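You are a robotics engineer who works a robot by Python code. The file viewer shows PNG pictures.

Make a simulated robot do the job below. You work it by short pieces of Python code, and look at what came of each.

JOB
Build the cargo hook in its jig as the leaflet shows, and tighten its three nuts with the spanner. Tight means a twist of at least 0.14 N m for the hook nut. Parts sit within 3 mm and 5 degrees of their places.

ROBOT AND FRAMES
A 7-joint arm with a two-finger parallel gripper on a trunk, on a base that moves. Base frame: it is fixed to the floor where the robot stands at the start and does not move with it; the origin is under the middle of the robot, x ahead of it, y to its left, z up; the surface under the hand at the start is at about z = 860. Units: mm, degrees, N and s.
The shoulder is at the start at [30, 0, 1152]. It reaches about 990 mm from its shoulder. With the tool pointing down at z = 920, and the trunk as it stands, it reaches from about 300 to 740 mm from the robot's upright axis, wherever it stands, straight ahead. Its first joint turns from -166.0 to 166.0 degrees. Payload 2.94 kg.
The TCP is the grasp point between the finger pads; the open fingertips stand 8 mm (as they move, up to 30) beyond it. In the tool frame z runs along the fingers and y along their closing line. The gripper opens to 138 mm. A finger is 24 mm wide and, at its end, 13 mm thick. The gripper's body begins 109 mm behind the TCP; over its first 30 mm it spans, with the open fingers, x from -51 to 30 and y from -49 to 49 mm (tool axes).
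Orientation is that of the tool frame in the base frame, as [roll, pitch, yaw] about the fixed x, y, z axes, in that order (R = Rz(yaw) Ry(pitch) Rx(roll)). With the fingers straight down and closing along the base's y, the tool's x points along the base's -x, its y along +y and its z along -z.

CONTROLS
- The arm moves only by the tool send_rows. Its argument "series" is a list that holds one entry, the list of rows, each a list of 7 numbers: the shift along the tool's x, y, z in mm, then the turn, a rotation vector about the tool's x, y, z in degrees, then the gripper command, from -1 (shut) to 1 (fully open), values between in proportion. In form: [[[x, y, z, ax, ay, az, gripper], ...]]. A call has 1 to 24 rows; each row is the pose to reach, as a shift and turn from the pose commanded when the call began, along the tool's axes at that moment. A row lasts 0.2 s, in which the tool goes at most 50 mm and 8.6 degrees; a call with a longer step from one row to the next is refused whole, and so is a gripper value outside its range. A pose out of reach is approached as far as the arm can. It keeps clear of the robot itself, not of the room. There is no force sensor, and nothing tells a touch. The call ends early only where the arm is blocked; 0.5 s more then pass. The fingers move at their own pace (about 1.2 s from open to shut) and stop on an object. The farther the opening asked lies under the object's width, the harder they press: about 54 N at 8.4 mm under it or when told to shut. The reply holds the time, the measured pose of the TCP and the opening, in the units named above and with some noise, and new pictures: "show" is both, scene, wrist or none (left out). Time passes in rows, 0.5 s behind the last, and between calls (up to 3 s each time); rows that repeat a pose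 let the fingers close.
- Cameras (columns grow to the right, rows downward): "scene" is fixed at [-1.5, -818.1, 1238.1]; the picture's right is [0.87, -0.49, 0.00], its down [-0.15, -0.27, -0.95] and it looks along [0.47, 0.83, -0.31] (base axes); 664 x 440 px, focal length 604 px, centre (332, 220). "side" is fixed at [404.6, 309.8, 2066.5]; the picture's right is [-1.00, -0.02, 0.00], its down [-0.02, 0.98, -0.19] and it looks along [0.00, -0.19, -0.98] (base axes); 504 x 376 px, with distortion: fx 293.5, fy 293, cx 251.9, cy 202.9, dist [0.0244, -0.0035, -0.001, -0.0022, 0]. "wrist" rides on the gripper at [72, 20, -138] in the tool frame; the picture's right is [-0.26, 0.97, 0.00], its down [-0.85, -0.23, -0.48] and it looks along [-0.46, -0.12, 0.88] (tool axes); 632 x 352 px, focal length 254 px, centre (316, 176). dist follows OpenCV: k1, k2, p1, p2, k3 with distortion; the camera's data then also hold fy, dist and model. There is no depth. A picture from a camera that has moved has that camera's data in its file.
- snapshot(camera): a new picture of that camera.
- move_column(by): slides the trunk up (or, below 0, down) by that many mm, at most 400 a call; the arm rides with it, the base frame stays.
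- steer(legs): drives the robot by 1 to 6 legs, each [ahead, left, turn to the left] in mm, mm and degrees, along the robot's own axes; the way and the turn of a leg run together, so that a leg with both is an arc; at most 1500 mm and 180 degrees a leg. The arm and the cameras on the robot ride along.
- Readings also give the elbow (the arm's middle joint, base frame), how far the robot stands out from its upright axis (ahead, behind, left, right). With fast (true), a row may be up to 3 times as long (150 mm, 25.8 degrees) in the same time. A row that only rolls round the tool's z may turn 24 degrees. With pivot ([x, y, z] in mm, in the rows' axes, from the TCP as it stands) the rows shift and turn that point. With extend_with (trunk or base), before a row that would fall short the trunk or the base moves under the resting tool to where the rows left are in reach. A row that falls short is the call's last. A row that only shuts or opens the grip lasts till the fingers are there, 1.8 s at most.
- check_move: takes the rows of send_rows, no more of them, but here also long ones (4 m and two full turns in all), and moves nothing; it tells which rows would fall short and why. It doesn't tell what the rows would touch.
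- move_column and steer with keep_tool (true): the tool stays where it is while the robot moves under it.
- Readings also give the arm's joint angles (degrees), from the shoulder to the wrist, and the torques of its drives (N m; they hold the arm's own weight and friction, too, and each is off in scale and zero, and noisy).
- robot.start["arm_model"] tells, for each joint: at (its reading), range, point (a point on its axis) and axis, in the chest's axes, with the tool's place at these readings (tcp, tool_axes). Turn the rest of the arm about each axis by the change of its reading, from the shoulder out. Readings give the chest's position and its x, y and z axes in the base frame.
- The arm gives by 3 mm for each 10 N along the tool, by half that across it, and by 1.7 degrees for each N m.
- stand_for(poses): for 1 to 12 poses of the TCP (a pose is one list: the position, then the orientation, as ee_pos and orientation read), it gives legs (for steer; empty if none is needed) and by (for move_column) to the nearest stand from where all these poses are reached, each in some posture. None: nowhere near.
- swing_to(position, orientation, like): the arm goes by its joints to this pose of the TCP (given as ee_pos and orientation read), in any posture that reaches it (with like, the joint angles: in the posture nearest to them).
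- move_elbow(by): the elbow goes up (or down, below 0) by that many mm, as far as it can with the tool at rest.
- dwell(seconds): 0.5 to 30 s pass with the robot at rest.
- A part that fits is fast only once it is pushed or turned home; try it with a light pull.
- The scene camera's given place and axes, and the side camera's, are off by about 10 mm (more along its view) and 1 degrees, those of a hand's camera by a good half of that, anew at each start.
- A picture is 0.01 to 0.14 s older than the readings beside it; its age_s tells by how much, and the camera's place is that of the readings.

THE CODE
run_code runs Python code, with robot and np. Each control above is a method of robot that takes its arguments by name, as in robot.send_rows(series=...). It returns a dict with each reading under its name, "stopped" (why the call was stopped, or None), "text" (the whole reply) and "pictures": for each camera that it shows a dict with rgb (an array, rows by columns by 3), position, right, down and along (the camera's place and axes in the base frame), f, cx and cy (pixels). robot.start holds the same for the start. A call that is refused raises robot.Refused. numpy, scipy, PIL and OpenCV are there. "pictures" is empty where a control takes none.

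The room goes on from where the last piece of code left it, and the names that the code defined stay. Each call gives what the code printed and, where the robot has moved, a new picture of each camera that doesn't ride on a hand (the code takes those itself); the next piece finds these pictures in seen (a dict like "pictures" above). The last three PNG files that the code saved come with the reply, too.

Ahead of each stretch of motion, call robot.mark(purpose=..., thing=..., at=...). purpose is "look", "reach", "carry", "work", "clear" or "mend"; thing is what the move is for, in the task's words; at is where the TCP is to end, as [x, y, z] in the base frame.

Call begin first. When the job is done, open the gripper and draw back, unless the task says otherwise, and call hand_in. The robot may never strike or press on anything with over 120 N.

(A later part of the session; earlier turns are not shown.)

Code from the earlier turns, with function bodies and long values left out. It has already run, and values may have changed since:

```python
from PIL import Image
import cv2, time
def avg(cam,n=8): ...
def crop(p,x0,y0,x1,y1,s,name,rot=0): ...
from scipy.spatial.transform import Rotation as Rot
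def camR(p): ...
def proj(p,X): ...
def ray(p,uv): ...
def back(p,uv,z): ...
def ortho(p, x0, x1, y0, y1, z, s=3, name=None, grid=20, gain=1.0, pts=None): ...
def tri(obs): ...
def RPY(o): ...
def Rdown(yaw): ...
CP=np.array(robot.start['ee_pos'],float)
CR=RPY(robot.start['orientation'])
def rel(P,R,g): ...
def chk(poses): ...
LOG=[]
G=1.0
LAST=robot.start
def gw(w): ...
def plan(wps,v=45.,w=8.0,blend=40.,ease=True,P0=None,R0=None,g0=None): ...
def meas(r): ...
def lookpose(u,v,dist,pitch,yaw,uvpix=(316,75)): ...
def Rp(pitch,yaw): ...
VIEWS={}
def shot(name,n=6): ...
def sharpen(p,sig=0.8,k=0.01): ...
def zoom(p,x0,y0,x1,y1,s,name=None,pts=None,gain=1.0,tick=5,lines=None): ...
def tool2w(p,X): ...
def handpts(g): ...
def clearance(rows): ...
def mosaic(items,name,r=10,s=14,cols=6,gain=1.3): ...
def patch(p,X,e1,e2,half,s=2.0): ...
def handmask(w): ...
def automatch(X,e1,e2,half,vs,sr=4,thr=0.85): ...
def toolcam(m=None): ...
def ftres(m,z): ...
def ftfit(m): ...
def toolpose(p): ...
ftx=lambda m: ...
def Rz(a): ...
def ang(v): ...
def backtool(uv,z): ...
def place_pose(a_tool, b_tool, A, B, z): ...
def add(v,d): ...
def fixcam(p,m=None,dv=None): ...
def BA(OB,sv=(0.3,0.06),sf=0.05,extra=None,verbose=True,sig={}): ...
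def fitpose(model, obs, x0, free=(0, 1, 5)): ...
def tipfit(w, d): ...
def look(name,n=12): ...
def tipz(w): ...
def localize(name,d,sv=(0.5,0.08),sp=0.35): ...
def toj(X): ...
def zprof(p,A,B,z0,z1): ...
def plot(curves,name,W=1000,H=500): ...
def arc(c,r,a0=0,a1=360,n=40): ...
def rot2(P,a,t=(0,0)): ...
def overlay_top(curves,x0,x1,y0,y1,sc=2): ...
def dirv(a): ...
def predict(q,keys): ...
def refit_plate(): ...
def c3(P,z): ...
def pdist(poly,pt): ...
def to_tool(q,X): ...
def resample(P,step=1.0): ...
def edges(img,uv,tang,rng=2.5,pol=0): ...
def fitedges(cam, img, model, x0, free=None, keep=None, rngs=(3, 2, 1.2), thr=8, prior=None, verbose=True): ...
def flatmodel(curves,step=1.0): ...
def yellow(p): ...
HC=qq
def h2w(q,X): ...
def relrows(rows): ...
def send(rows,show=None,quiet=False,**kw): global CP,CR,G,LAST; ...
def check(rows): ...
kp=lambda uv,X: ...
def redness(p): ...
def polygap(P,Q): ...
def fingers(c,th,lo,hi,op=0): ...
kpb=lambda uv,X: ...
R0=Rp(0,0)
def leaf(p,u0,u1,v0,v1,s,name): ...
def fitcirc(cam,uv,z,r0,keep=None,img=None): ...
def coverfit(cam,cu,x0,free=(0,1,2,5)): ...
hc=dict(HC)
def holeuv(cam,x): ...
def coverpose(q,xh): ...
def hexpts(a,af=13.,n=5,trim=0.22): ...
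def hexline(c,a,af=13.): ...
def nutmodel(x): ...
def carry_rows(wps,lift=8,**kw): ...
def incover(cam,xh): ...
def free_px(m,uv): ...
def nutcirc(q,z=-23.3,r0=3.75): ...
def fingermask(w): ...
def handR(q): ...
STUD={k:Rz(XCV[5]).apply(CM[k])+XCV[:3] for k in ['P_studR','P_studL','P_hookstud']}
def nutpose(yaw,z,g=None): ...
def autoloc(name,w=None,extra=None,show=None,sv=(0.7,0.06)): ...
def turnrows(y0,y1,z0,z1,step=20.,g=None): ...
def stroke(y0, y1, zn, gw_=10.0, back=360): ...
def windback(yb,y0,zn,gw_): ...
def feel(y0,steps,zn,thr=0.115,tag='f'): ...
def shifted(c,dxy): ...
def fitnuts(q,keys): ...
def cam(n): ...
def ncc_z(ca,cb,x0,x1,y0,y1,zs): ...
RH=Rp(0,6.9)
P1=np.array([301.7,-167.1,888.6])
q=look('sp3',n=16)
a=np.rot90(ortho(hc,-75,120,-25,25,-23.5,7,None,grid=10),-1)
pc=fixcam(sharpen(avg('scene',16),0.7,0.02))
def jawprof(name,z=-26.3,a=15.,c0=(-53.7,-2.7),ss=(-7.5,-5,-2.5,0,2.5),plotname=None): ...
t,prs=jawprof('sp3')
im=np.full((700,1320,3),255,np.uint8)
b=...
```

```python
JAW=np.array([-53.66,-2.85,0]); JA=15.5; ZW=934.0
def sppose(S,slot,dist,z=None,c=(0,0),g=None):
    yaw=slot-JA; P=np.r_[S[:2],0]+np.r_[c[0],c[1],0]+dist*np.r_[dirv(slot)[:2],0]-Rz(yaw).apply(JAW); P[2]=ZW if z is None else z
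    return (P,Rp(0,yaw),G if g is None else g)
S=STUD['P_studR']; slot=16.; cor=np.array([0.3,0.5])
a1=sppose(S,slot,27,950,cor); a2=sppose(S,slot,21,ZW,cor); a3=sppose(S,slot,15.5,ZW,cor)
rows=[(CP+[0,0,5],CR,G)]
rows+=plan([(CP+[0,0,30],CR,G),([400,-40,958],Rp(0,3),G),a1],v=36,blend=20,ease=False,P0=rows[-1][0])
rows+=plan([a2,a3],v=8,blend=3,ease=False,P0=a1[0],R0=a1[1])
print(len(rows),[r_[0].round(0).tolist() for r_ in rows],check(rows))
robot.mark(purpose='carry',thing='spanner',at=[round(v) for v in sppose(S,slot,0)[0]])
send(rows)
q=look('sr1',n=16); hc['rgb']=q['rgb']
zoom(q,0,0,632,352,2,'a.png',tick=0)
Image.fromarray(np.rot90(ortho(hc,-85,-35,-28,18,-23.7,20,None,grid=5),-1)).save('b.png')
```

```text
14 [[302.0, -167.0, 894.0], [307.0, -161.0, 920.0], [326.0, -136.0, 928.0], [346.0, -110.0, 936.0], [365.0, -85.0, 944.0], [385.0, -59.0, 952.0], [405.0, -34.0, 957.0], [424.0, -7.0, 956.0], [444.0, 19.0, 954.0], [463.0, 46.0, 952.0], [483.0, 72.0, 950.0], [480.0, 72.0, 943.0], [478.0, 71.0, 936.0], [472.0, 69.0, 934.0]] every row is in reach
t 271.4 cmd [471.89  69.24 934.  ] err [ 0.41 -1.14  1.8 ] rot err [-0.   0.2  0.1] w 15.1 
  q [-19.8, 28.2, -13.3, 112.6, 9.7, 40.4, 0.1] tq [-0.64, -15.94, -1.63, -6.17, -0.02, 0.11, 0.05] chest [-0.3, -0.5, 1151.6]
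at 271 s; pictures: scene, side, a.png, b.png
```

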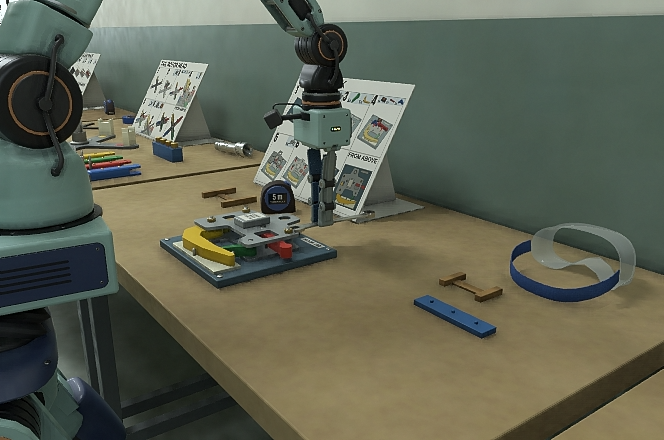

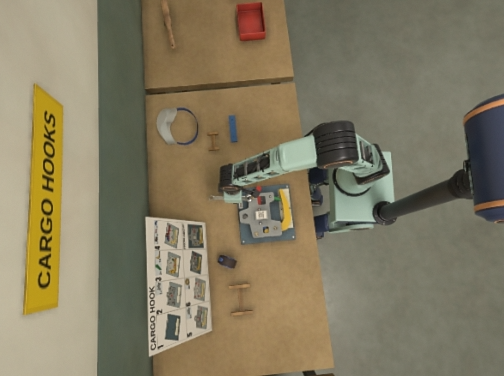

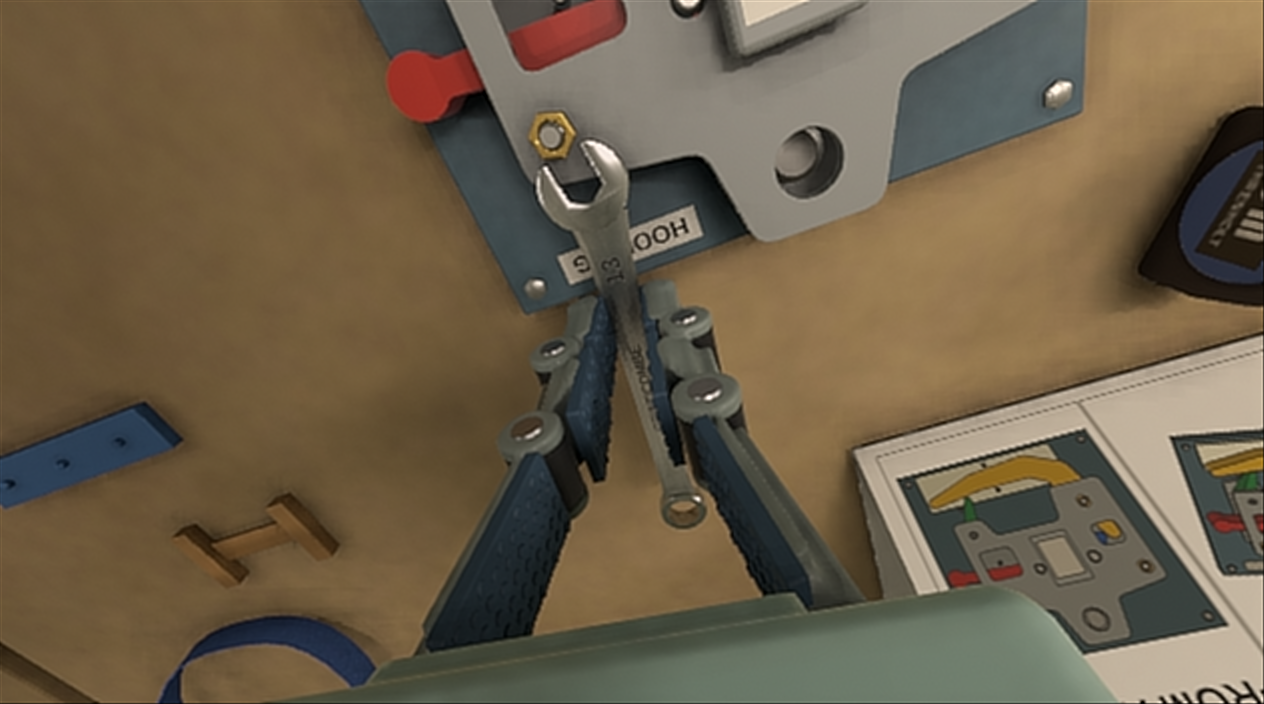

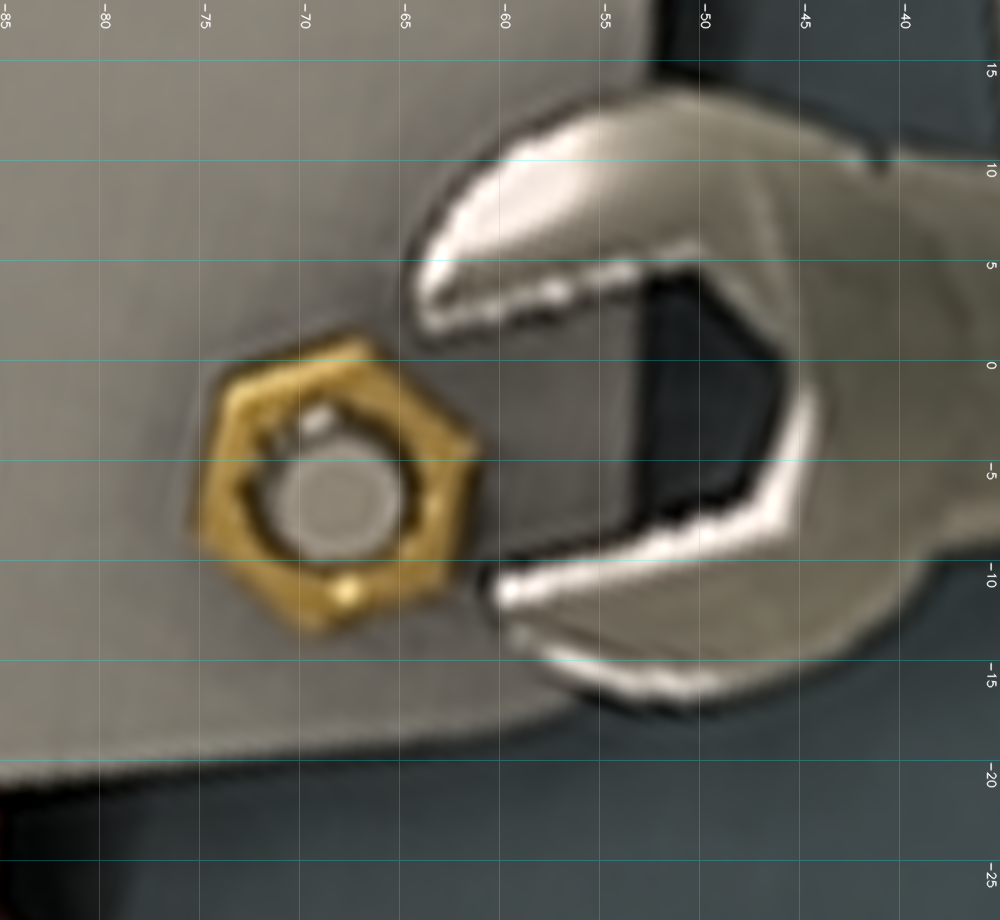

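```python
spm=np.zeros((352,632),np.uint8)
cv2.fillConvexPoly(spm,cv2.convexHull(proj(HC,np.array([[-67,-19,-24],[-67,16,-24],[-35,16,-24],[-35,-19,-24],[115,13,-22],[115,-13,-22]],float)).astype(np.int32)),1)
def nutfit(name,guess=None,show='b.png'):
    c=autoloc(name,extra=spm); zt=911.0-c['tP'][2]
    h=dict(HC); h['rgb']=c['rgb']
    g=handR(c).inv().apply(S+[0,0,6.5]-c['tP'])
    # yellowness picture: the brass against the grey
    I=c['rgb'].astype(np.float32); Y=((I[...,0]+I[...,1])/2-I[...,2])/(I.mean(2)+30)*250
    res=[]
    for img in (c['rgb'],Y):
        x,e=fitedges(h,img,nutmodel,[g[0],g[1],zt,JA+30 if guess is None else guess,13.],free=(0,1,3,4),rngs=(2,1.2,0.8),verbose=False,thr=4); res.append(x)
    xs,us=fitcirc(h,proj(h,[res[0][0],res[0][1],zt+2.8])[0],zt+2.8,3.2)
    u=dirv(JA)[:2]; n=np.array([-u[1],u[0]])
    for lab,x in (('rgb',res[0]),('yel',res[1])): print(lab,'along %.2f across %.2f slot-angle err %.1f af %.2f'%((x[:2]-JAW[:2])@u,(x[:2]-JAW[:2])@n,x[3]-30-JA,x[4]))
    print('stud along %.2f across %.2f r %.2f'%((xs[:2]-JAW[:2])@u,(xs[:2]-JAW[:2])@n,xs[2]),'| by cover: along %.2f across %.2f'%((g[:2]-JAW[:2])@u,(g[:2]-JAW[:2])@n),'jaw bottom over cover %.1f'%(c['tP'][2]-29.1-904.5))
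    L=[proj(h,hexline(res[0],res[0][3],res[0][4])),(proj(h,c3(arc(xs,xs[2]),zt+2.8)),(0,255,255))]
    for sg in (-1,1): L.append((proj(h,c3(np.array([JAW[:2]+sg*6.65*n+s_*u for s_ in (-24,4)]),-24.5)),(0,255,0)))
    zoom(c,252,45,322,115,14,show,tick=0,lines=L,gain=1.2)
    return c,res,xs
q,res,xs=nutfit('sr1')
t,prs=jawprof('sr1'); print([ (t[t<0][np.argmax(p_[t<0,2])].round(2),t[(t>5)&(t<7.6)][np.argmax(p_[(t>5)&(t<7.6),2])].round(2)) for p_ in prs])
```

```text
sr1 dv [-0.61  0.85  0.01 -0.    0.   -0.02] n 180 tool [471.43  69.12 935.11] tool-cmd [-0.47 -0.12  1.11] [-0.03  0.08  0.02]
rgb along -15.09 across 0.46 slot-angle err 3.0 af 12.45
yel along -14.81 across 0.67 slot-angle err 2.0 af 13.88
stud along -15.01 across 0.24 r 3.06 | by cover: along -15.40 across -0.38 jaw bottom over cover 1.5
[(np.float64(-7.65), np.float64(6.75)), (np.float64(-7.7), np.float64(6.55)), (np.float64(-7.8), np.float64(6.65)), (np.float64(-7.7), np.float64(6.65)), (np.float64(-7.6), np.float64(6.7))]
at 271 s; pictures: b.png
```

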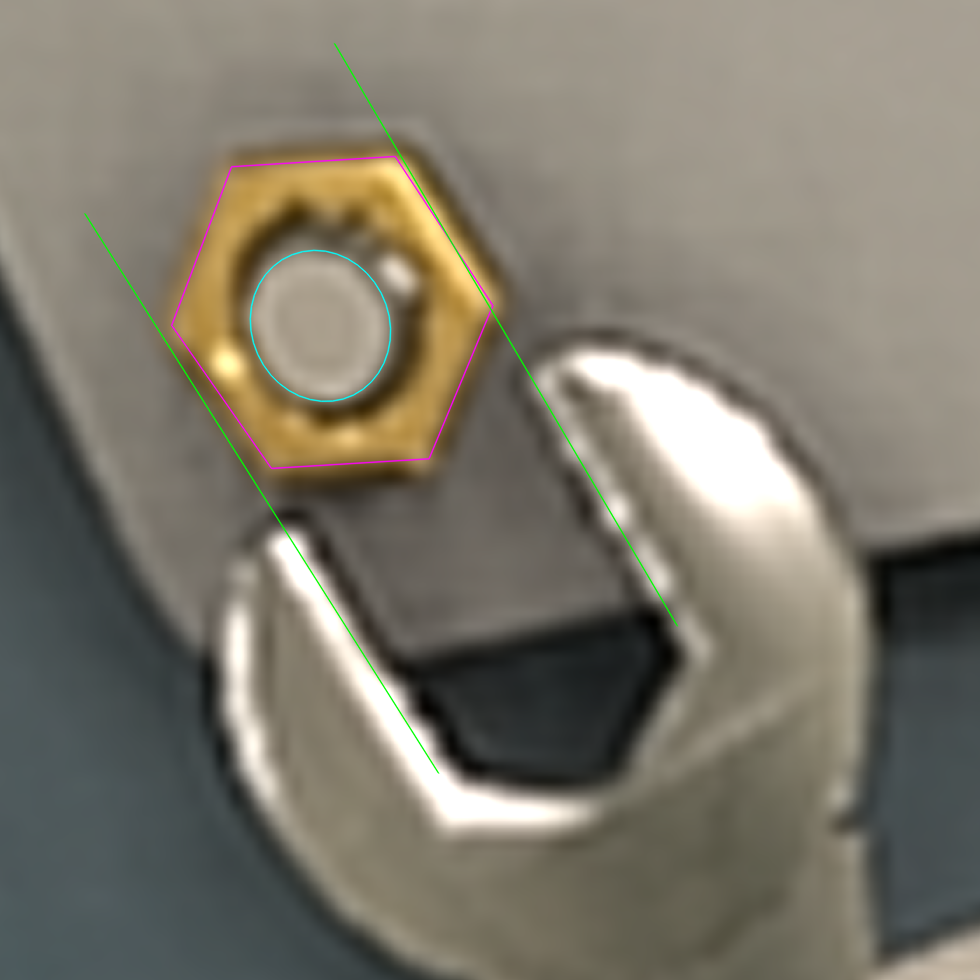

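```python
def aim(along,across,dang):
    yaw=ang(CR.apply([-1,0,0])); u=dirv(JA)[:2]; n=np.array([-u[1],u[0]])
    Sc=CP+Rz(yaw).apply(np.r_[JAW[:2]+along*u+across*n,0]); return Sc,yaw+JA+dang
Sc,slot=aim(-15.0,0.35,2.6); print(Sc,slot)
JA=15.2
robot.mark(purpose='work',thing='first nut with the spanner',at=[round(v) for v in sppose(Sc,slot,0)[0]])
send([sppose(Sc,slot,d_) for d_ in (14.5,13.2,12.2,11.2,10)])
look('sr2',n=10); q,res,xs=nutfit('sr2')
```

```text
[403.74  62.12 934.  ] 18.599999999999994
t 272.7 cmd [466.62  71.34 934.  ] err [-0.32  0.16  1.1 ] rot err [-0.11  0.19 -0.1 ] w 15.1 
  q [-19.7, 27.7, -12.6, 113.5, 9.1, 39.9, -1.8] tq [0.14, -15.85, -1.28, -5.8, 0.09, 0.12, -0.02] chest [-0.4, -0.5, 1151.6]
sr2 dv [ 0.12  0.06  0.08 -0.    0.   -0.02] n 189 tool [466.3   71.   934.67] tool-cmd [-0.32 -0.34  0.67] [-0.06  0.06 -0.12]
rgb along -10.17 across 0.02 slot-angle err 0.5 af 12.51
yel along -10.12 across 0.23 slot-angle err -0.1 af 13.62
stud along -10.27 across 0.08 r 3.07 | by cover: along -10.54 across -0.61 jaw bottom over cover 1.1
at 273 s; pictures: scene, side, b.png
```

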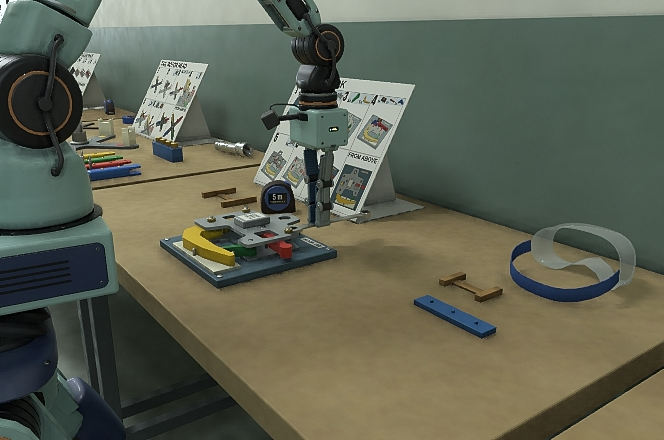

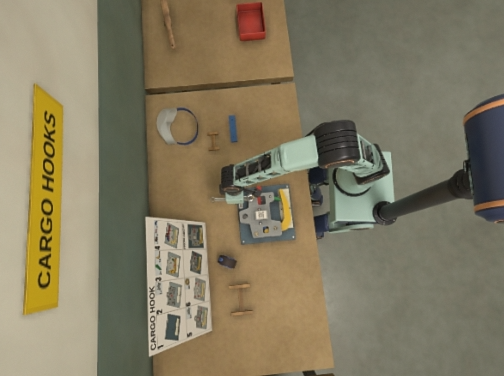

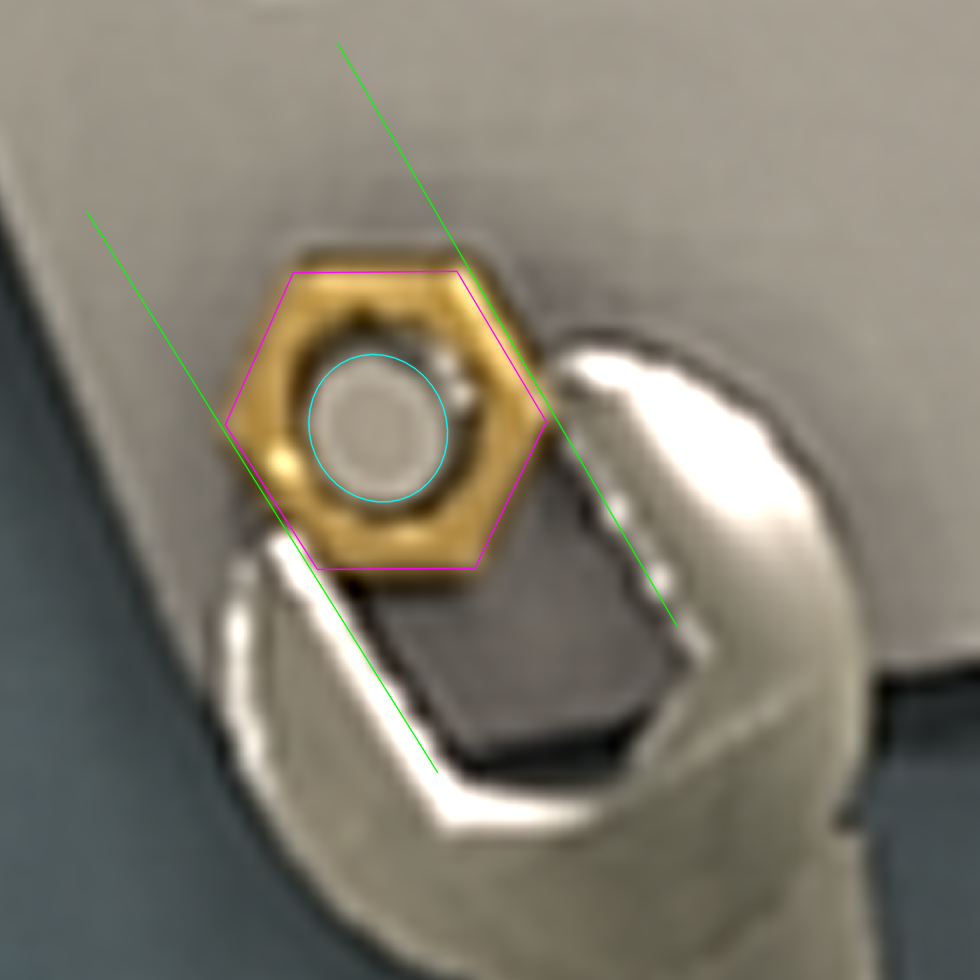

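```python
send([sppose(Sc,slot,d_) for d_ in (7.5,4.5,2,0.3)])
look('sr3',n=10); q,res,xs=nutfit('sr3')
AM=robot.start['arm_model']; print(type(AM), AM if len(str(AM))<2500 else str(AM)[:2500])
print([k for k in LAST if k not in('pictures','text')])
T=np.array([l['r']['joint torques'] for l in LOG]); W=np.array([l['r']['grip_width'] for l in LOG])
print(len(T)); print(np.median(T[:,4:],0),1.48*np.median(abs(T[:,4:]-np.median(T[:,4:],0)),0))
```

```text
t 273.9 cmd [457.42  68.24 934.  ] err [-0.22 -0.74  2.4 ] rot err [-0.11  0.19 -0.1 ] w 15.1 
  q [-19.7, 26.5, -12.7, 115.4, 8.9, 39.1, -1.9] tq [-0.23, -15.8, -1.31, -5.52, 0.14, -0.02, 0.0] chest [-0.2, -0.5, 1151.6]
sr3 dv [ 0.42  0.4  -0.27 -0.01 -0.   -0.03] n 199 tool [457.42  68.21 935.36] tool-cmd [-0.   -0.03  1.36] [-0.06  0.09 -0.09]
rgb along -0.86 across -0.21 slot-angle err 2.1 af 12.65
yel along -0.90 across 0.44 slot-angle err 0.0 af 13.41
stud along -0.79 across -0.09 r 3.07 | by cover: along -1.22 across -0.75 jaw bottom over cover 1.8
<class 'dict'> {'at': [20.52, -8.81, -30.32, 119.52, -4.76, 68.14, -48.76], 'range': [[-164.0, 164.0], [-84.0, 118.0], [-147.0, 147.0], [2.0, 147.0], [-164.0, 164.0], [-115.0, 115.0], [-172.0, 172.0]], 'point': [[30.0, 0.0, -140.0], [30.0, 0.0, 0.0], [14.5, 5.8, 106.7], [-0.4, -7.1, 360.3], [74.4, -96.7, 350.3], [220.0, -262.8, 261.8], [220.1, -262.8, 191.8]], 'axis': [[0.0, 0.0, -1.0], [0.3505, 0.9366, 0.0], [-0.1434, 0.0537, 0.9882], [0.7697, 0.6336, 0.0773], [0.612, -0.698, -0.3719], [0.752, 0.6592, 0.0002], [0.0004, -0.0002, -1.0]], 'slides': [False, False, False, False, False, False, False], 'tcp': [220.2, -262.8, -10.2], 'tool_axes': [[-1.0, 0.0, -0.0004], [0.0, 1.0, -0.0002], [0.0004, -0.0002, -1.0]]}
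['stopped', 'clock', 'ee_pos', 'orientation', 'grip_width', 'joint angles', 'joint torques', 'elbow', "joints allow a turn about the tool's z of", 'trunk travel left (down, up)', 'robot x, y, heading', 'stands out', 'chest position', 'chest axes']
115
[-0.02  0.    0.04] [0.15 0.13 0.03]
at 274 s; pictures: scene, side, b.png
```

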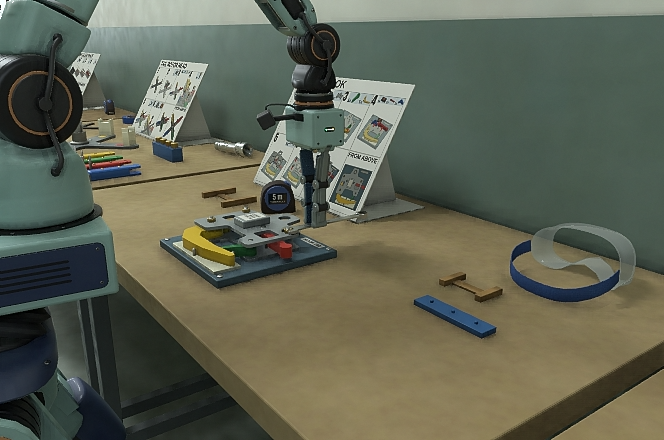

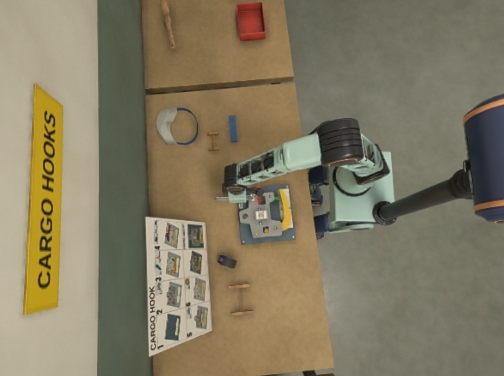

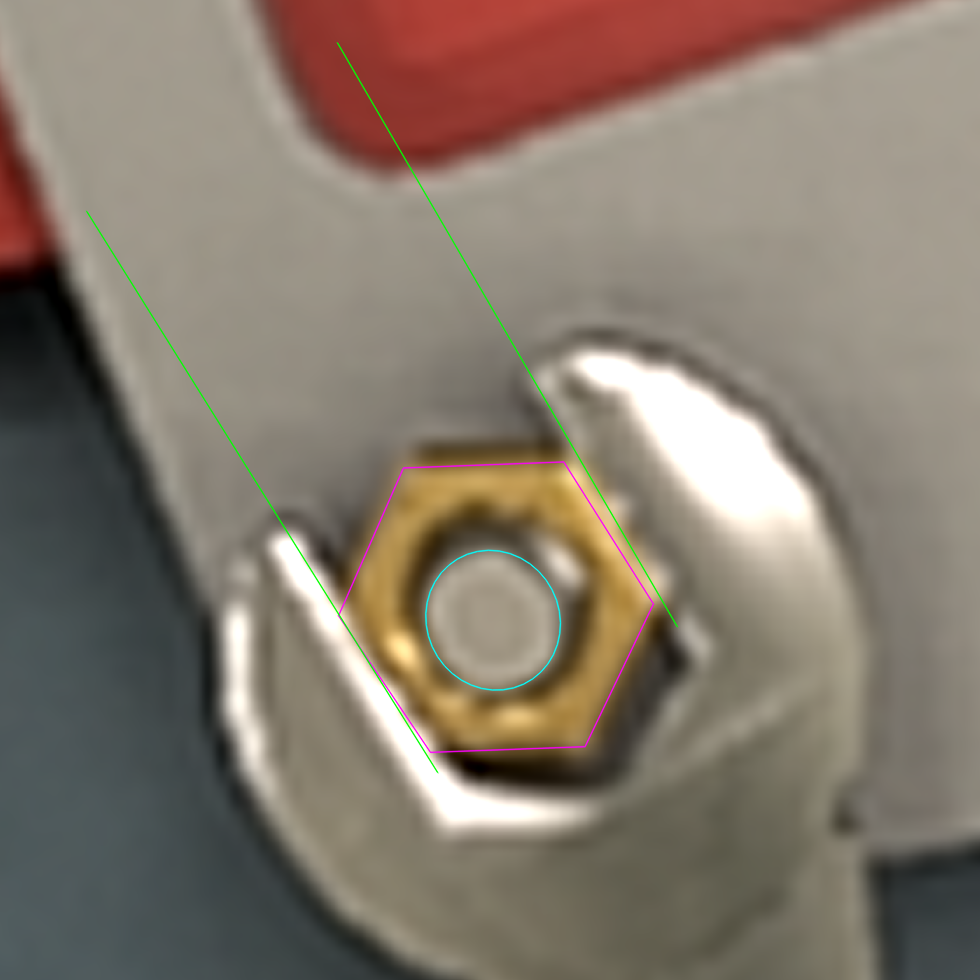

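```python
def jac(r):
    qd=np.array(r['joint angles'])-np.array(AM['at']); pts=[np.array(p,float) for p in AM['point']]; ax=[np.array(a,float) for a in AM['axis']]
    tcp=np.array(AM['tcp'],float)
    for i in range(7):
        R=Rot.from_rotvec(np.radians(qd[i])*ax[i]/np.linalg.norm(ax[i]))
        for j in range(i+1,7): pts[j]=pts[i]+R.apply(pts[j]-pts[i]); ax[j]=R.apply(ax[j])
        tcp=pts[i]+R.apply(tcp-pts[i])
    return pts,ax,tcp
def twist(r,nh=None):
    pts,ax,tcp=jac(r); yaw=ang(CR.apply([-1,0,0]))
    N=tcp+Rz(yaw).apply(np.r_[(JAW[:2] if nh is None else nh),-26.])
    A=[];b=[]
    for j,off,sg in ((0,-0.3,0.35),(4,0.03,0.07),(5,0.03,0.08),(6,0.04,0.03)):
        m=np.cross(ax[j],(N-pts[j])/1000); A.append(np.array([m[0],m[1],-ax[j][2]])/sg); b.append((r['joint torques'][j]-off)/sg)
    A=np.array(A); x=np.linalg.lstsq(A,b,rcond=None)[0]; sd=np.sqrt(np.linalg.inv(A.T@A)[2,2])
    F=Rz(yaw+JA).inv().apply([x[0],x[1],0])
    return x[2],sd,F[:2]
print('now',twist(LAST))
Sc,_=aim(-0.8,0,0); slot0=slot
def pull(slot,steps,stop=0.3,dist=0.8):
    for s_ in steps:
        n=int(np.ceil(s_/3.01))
        send([sppose(Sc,slot-s_*(j+1)/n,dist) for j in range(n)],quiet=True); slot-=s_
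        T,sd,F=twist(LAST); P,R=meas(LAST)
        print('turned %.1f twist %.2f +- %.2f F along/across'%(slot0-slot,T,sd),F.round(1),'tq7',LAST['joint torques'][6],'roterr %.2f'%(R*CR.inv()).as_rotvec(degrees=True)[2],'w',LAST['grip_width'])
        if T>stop: break
    return slot
slot=pull(slot,[4,3,3,3,3],stop=0.24)
look('sr4',n=10); q,res,xs=nutfit('sr4')
```

```text
now (np.float64(-0.0623251775586835), np.float64(0.038576278556559505), array([0.34, 0.48]))
turned 4.0 twist 0.04 +- 0.04 F along/across [ 0.7 -1. ] tq7 0.05 roterr 0.20 w 15.1
turned 7.0 twist 0.04 +- 0.04 F along/across [ 2.1 -0.3] tq7 0.1 roterr 0.20 w 15.1
turned 10.0 twist 0.12 +- 0.04 F along/across [ 1.4 -1.6] tq7 0.1 roterr 0.30 w 15.1
turned 13.0 twist 0.14 +- 0.04 F along/across [ 1.5 -2.4] tq7 0.08 roterr 0.20 w 15.1
turned 16.0 twist 0.22 +- 0.04 F along/across [ 0.1 -1.7] tq7 0.18 roterr 0.40 w 15.1
sr4 dv [-0.76  0.27  0.58 -0.    0.01  0.03] n 200 tool [456.09  53.03 935.25] tool-cmd [-0.96 -0.04  1.25] [-0.04 -0.    0.24]
rgb along -0.13 across -0.07 slot-angle err 6.3 af 13.02
yel along -0.08 across 0.02 slot-angle err -3.2 af 13.68
stud along -0.09 across 0.05 r 3.03 | by cover: along -0.04 across -0.57 jaw bottom over cover 1.7
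at 277 s; pictures: scene, side, b.png
```

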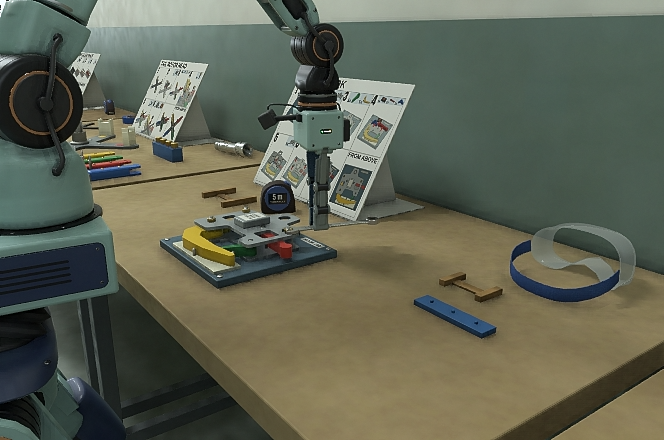

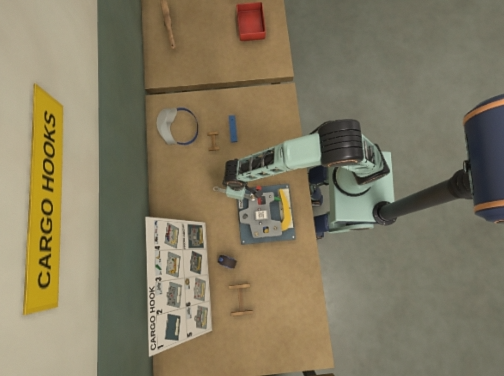

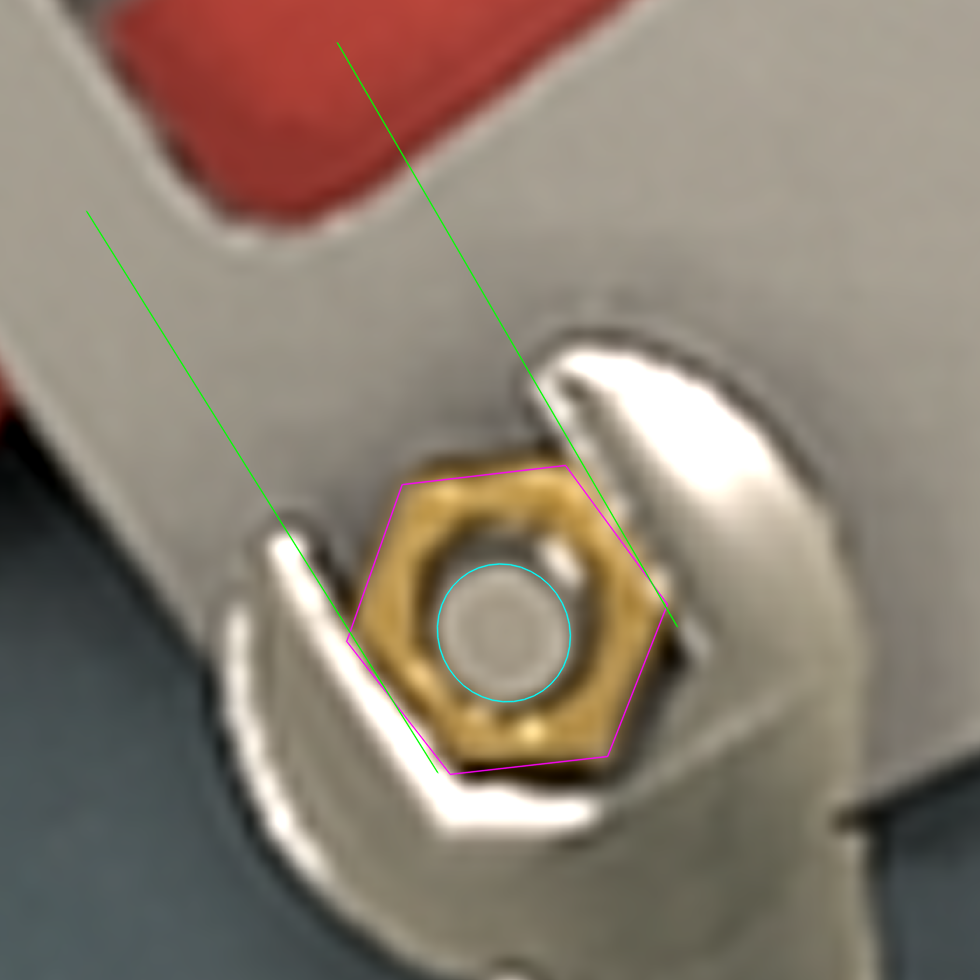

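```python
slot=pull(slot,[3,3],stop=0.33)
look('sr5',n=10); q,res,xs=nutfit('sr5',guess=JA+36)
```

```text
turned 19.0 twist 0.29 +- 0.04 F along/across [ 0.7 -2. ] tq7 0.22 roterr 0.30 w 15.1
turned 22.0 twist 0.24 +- 0.04 F along/across [ 0.5 -2.5] tq7 0.16 roterr 0.30 w 15.1
sr5 dv [-1.42  0.49  0.8  -0.    0.02  0.07] n 203 tool [454.84  47.59 935.34] tool-cmd [-0.99  0.09  1.34] [-0.07  0.14  0.29]
rgb along -0.14 across -0.14 slot-angle err 6.5 af 13.17
yel along -0.29 across 0.36 slot-angle err 4.7 af 13.61
stud along -0.14 across -0.01 r 2.98 | by cover: along 0.14 across -0.56 jaw bottom over cover 1.7
at 278 s; pictures: scene, side, b.png
```

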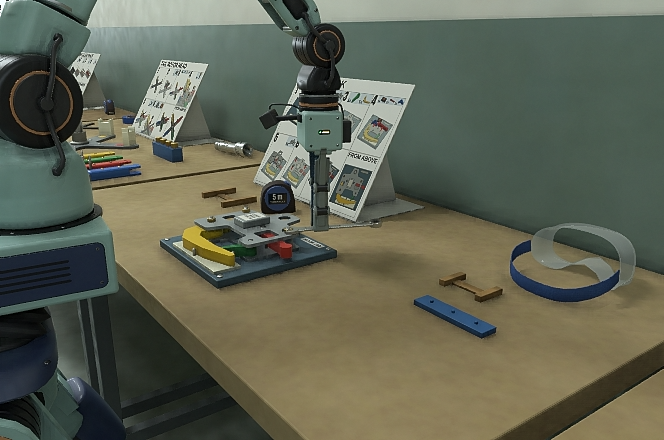

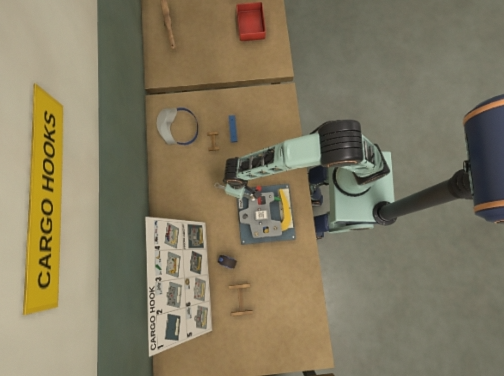

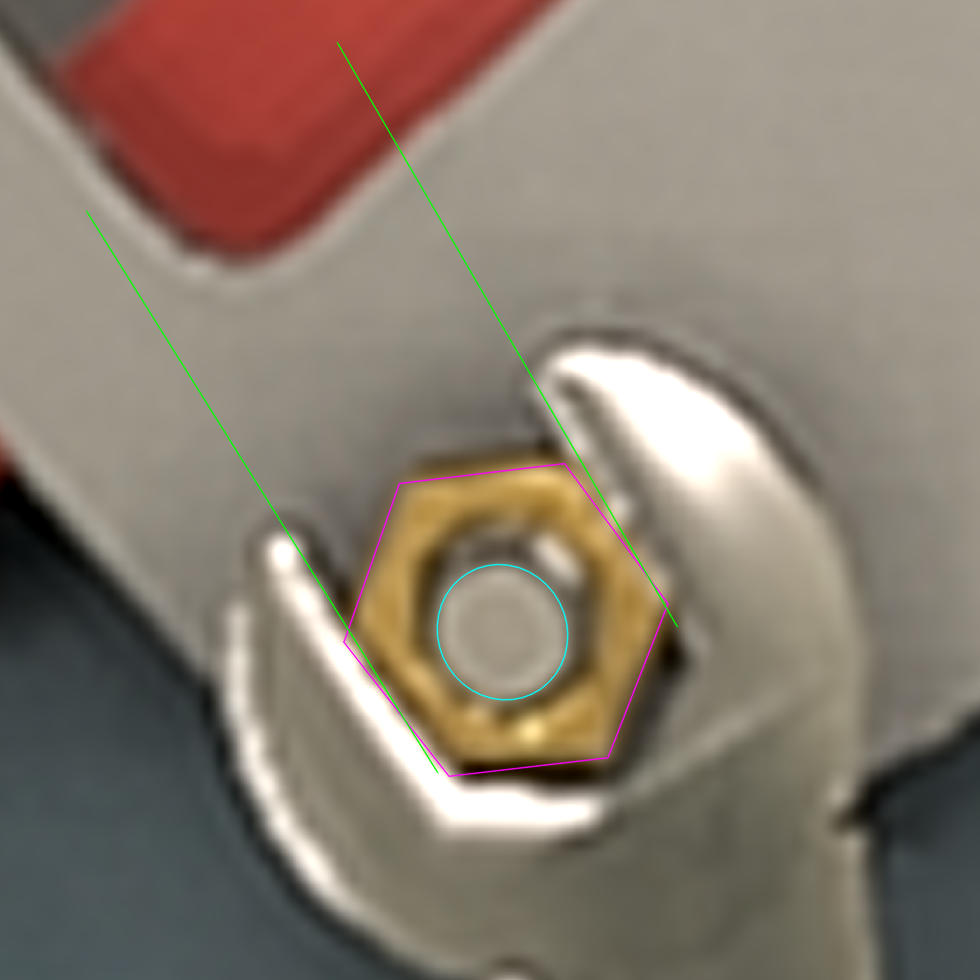

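```python
RES={'R':dict(slot0=slot0,turn=slot0-slot,lag=6.4)}
def liftoff(slot):
    return [sppose(Sc,slot+2.7,0.8),sppose(Sc,slot+5.3,0.8),sppose(Sc,slot+5.3,0.8,ZW+4),sppose(Sc,slot+5.3,0.8,ZW+13)]
rows=liftoff(slot)
S=STUD['P_studL']; slot=33.6; cor=np.array([0.45,0.6])
a1=sppose(S,slot,23,950,cor); a2=sppose(S,slot,19.5,ZW,cor); a3=sppose(S,slot,15.2,ZW,cor)
p0=rows[-1]
rows+=plan([(p0[0]+[2,12,9],Rp(0,-12),G),(a1[0]+[0,-25,6],Rp(0,14),G),a1],v=36,w=7,blend=12,ease=False,P0=p0[0],R0=p0[1])
rows+=plan([a2,a3],v=8,blend=3,ease=False,P0=a1[0],R0=a1[1])
print(len(rows),[r_[0].round(0).tolist() for r_ in rows],check(rows))
print('tail',[ (r_[0]+(r_[1]*R0.inv()).apply([112,0,-29])).round(0).tolist() for r_ in rows[4:]])
robot.mark(purpose='carry',thing='spanner',at=[round(v) for v in sppose(S,slot,0)[0]])
send(rows)
look('sl1',n=16); q,res,xs=nutfit('sl1'); zoom(q,0,0,632,352,2,'a.png',tick=0)
```

```text
13 [[456.0, 50.0, 934.0], [457.0, 52.0, 934.0], [457.0, 52.0, 938.0], [457.0, 52.0, 947.0], [459.0, 82.0, 956.0], [458.0, 114.0, 956.0], [457.0, 147.0, 956.0], [457.0, 179.0, 956.0], [456.0, 211.0, 956.0], [456.0, 243.0, 950.0], [455.0, 242.0, 943.0], [454.0, 242.0, 937.0], [450.0, 239.0, 934.0]] every row is in reach
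tail [[569.0, 64.0, 927.0], [570.0, 107.0, 927.0], [569.0, 150.0, 927.0], [568.0, 193.0, 927.0], [565.0, 236.0, 927.0], [562.0, 279.0, 921.0], [561.0, 278.0, 914.0], [560.0, 277.0, 908.0], [556.0, 274.0, 905.0]]
t 280.9 cmd [449.65 238.87 934.  ] err [ 0.75 -0.87  1.2 ] rot err [-0.  -0.  -0.1] w 15.1 
  q [-34.2, 31.7, -5.9, 105.3, 4.6, 43.2, 7.5] tq [-0.56, -16.88, -1.04, -6.42, 0.07, 0.09, 0.08] chest [-0.2, -0.5, 1151.6]
sl1 dv [-0.51 -0.43  0.35 -0.01  0.    0.01] n 243 tool [449.1  237.74 935.1 ] tool-cmd [-0.56 -1.14  1.1 ] [ 0.01 -0.08 -0.08]
rgb along -14.67 across 0.80 slot-angle err 4.9 af 12.37
yel along -14.59 across 0.84 slot-angle err 4.6 af 13.62
stud along -14.66 across 0.53 r 3.07 | by cover: along -14.86 across 0.31 jaw bottom over cover 1.5
at 281 s; pictures: scene, side, b.png, a.png
```

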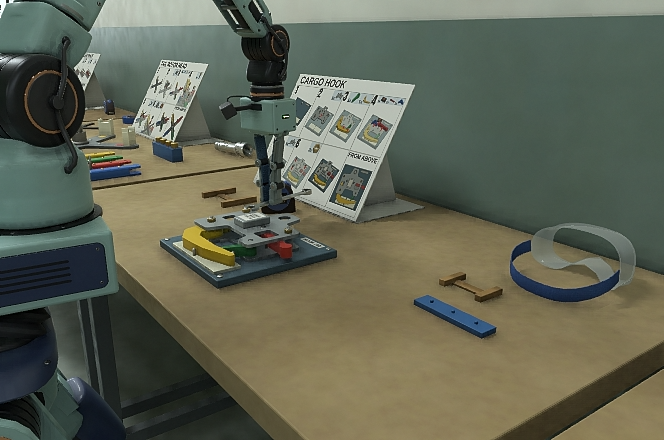

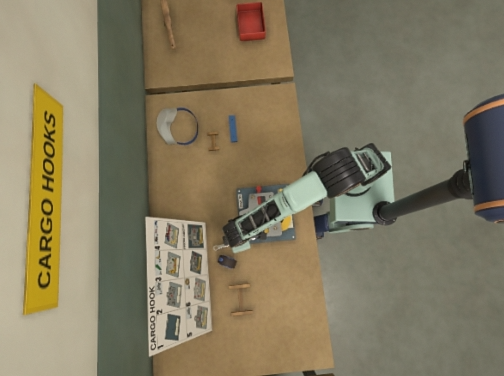

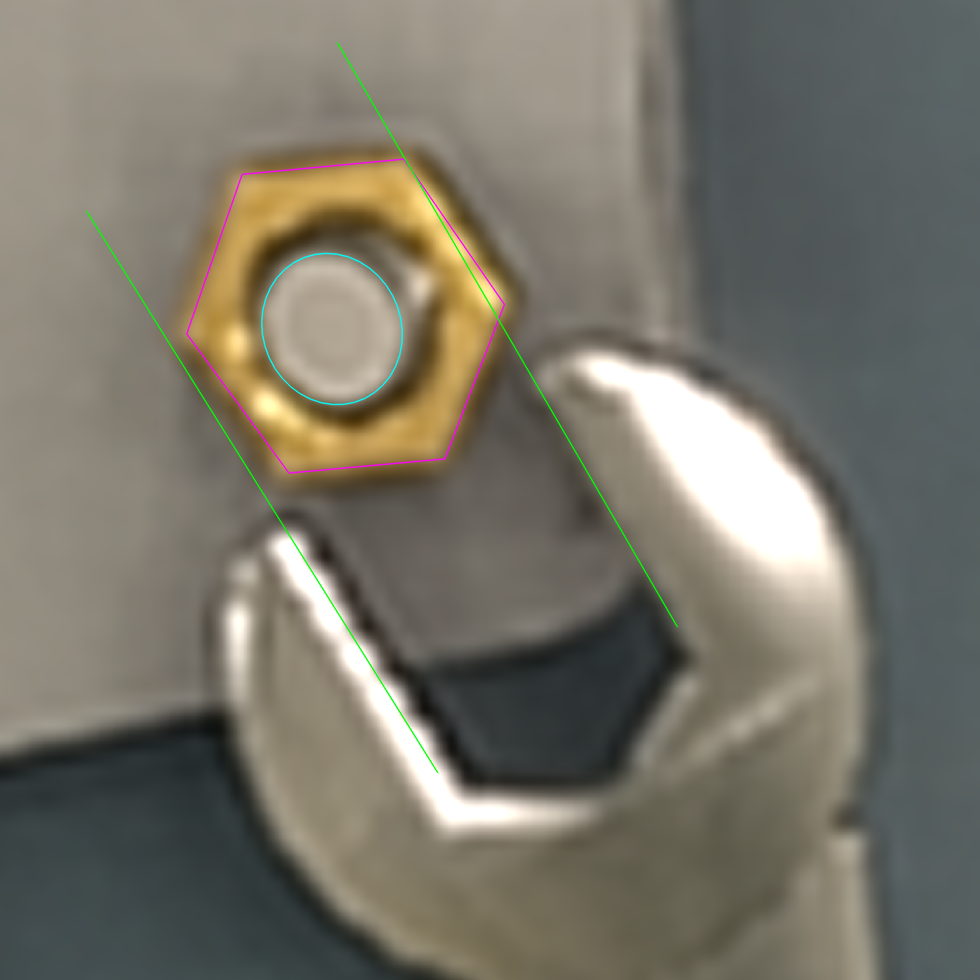

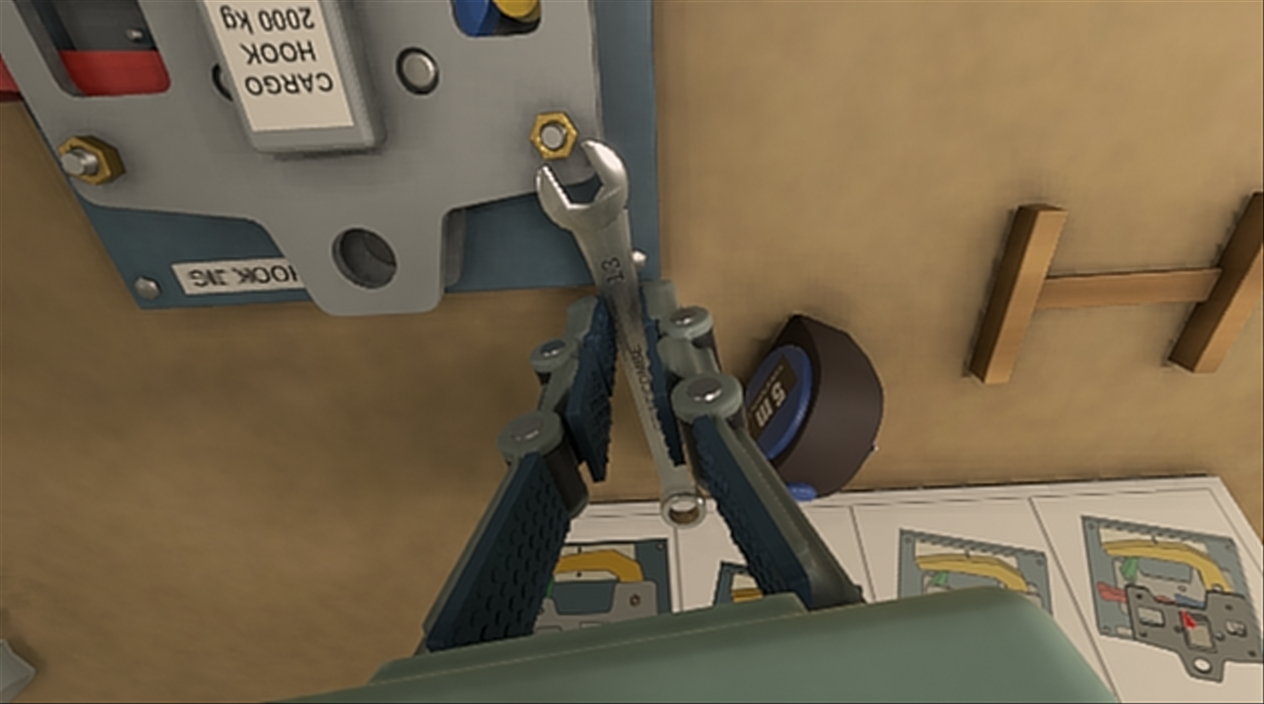

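```python
SR=STUD['P_studR']
tl=[]
for n,angs in (('sl1',(33.1,48.6)),('n3g',(33.1,48.6))):
    c=cam(n); im=ortho(c,SR[0]-12,SR[0]+12,SR[1]-12,SR[1]+12,910.6,24,None,grid=0,gain=1.3)
    im2=im.copy()
    for a_,col in zip(angs,((0,255,0),(255,0,255))):
        H=hexline(SR,a_); cv2.polylines(im2,[np.c_[(SR[1]+12-H[:,1])*24,(SR[0]+12-H[:,0])*24].astype(np.int32)],False,col,1,cv2.LINE_AA)
    tl.append(np.hstack([im,im2]))
Image.fromarray(np.vstack(tl)).save('a.png')
```

```text
at 281 s; pictures: a.png
```

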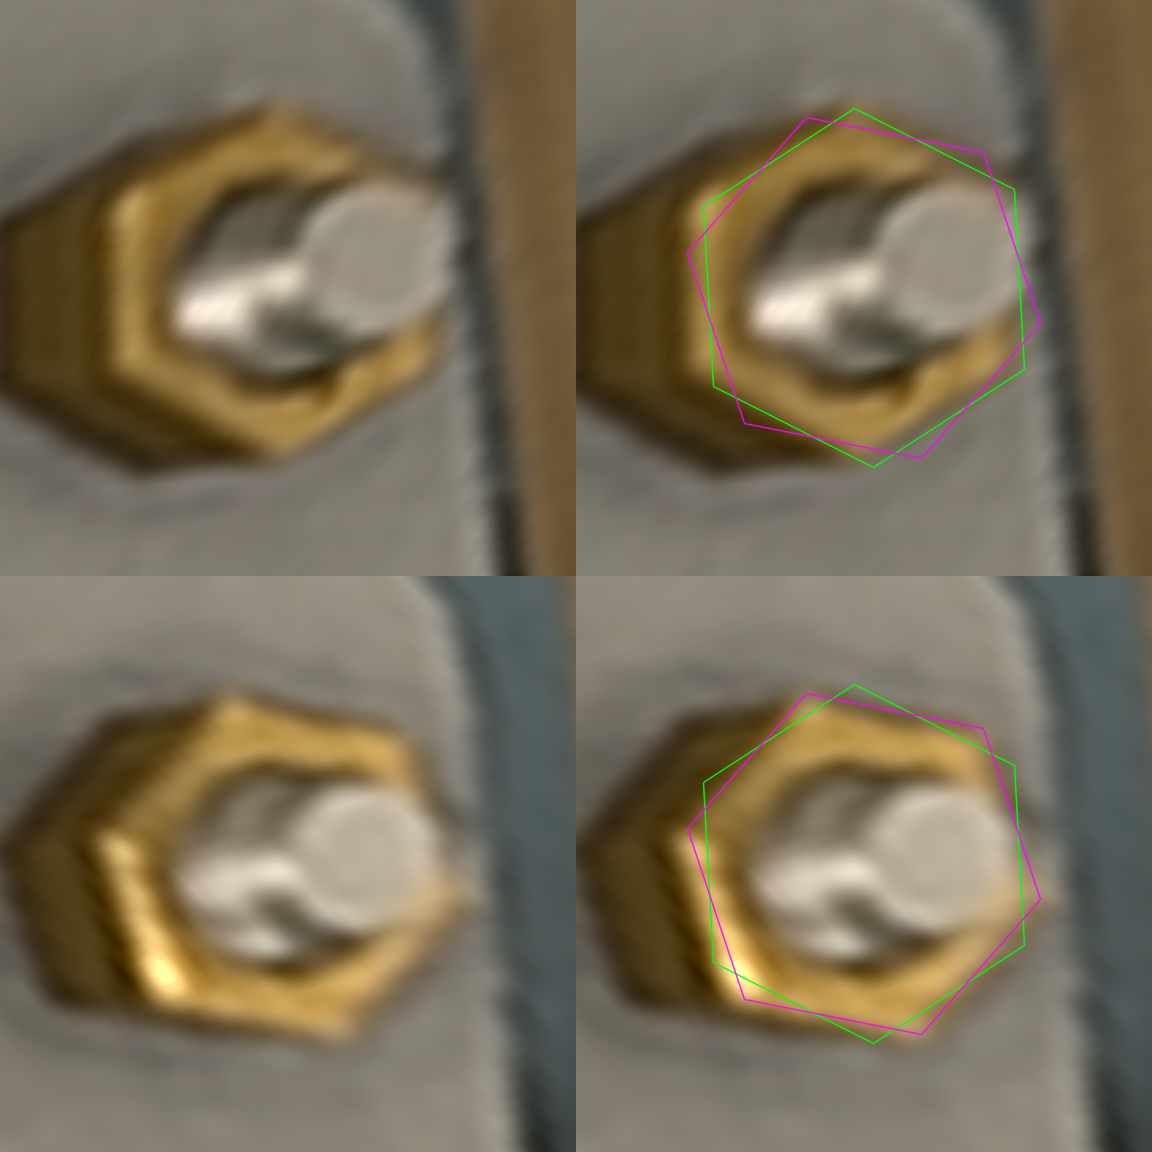

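```python
Sc,slot=aim(-14.65,0.62,2.6); print(Sc,slot); NUTL0=38.4
robot.mark(purpose='work',thing='second nut with the spanner',at=[round(v) for v in sppose(Sc,slot,0)[0]])
send([sppose(Sc,slot,d_) for d_ in (14.4,13.2,12.2,11,9.5)])
look('sl2',n=8); q,res,xs=nutfit('sl2',guess=JA+32)
u=dirv(JA)[:2]; al=(xs[:2]-JAW[:2])@u
if al>-10.6:
    send([sppose(Sc,slot,d_) for d_ in (6.5,3.5,1.3,0.4)])
    look('sl3',n=8); q,res,xs=nutfit('sl3',guess=JA+32); print(twist(LAST))
```

```text
[387.09 211.64 934.  ] 36.199999999999996
t 282.3 cmd [443.83 239.14 934.  ] err [ 0.27 -0.74  1.5 ] rot err [ 0.15  0.16 -0.2 ] w 15.1 
  q [-34.0, 31.3, -5.2, 106.1, 4.1, 42.8, 5.7] tq [-0.03, -17.37, -1.1, -5.66, 0.02, -0.02, -0.01] chest [-0.2, -0.4, 1151.6]
sl2 dv [ 0.15 -0.22  0.02  0.   -0.    0.02] n 246 tool [444.17 238.57 934.94] tool-cmd [ 0.34 -0.57  0.94] [ 0.07  0.06 -0.12]
rgb along -10.63 across 0.27 slot-angle err 1.0 af 12.45
yel along -10.50 across 0.43 slot-angle err 1.4 af 13.72
stud along -10.48 across -0.08 r 3.08 | by cover: along -10.75 across -0.32 jaw bottom over cover 1.3
t 283.2 cmd [436.49 233.77 934.  ] err [ 0.71 -0.87  1.7 ] rot err [ 0.06  0.13 -0.2 ] w 15.1 
  q [-34.0, 30.3, -5.2, 108.0, 4.0, 41.9, 5.6] tq [-0.3, -16.81, -0.92, -5.52, 0.07, 0.0, -0.01] chest [-0.4, -0.5, 1151.6]
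sl3 dv [ 0.07 -0.21  0.01 -0.01  0.    0.02] n 270 tool [436.94 233.1  934.57] tool-cmd [ 0.45 -0.67  0.57] [ 0.01  0.03 -0.07]
rgb along -1.65 across 0.29 slot-angle err 0.1 af 12.82
yel along -1.52 across 0.61 slot-angle err 1.2 af 13.90
stud along -1.38 across -0.30 r 3.28 | by cover: along -1.67 across -0.09 jaw bottom over cover 1.0
(np.float64(-0.06215835052905328), np.float64(0.037654615502273156), array([0.15, 0.27]))
at 283 s; pictures: scene, side, b.png
```

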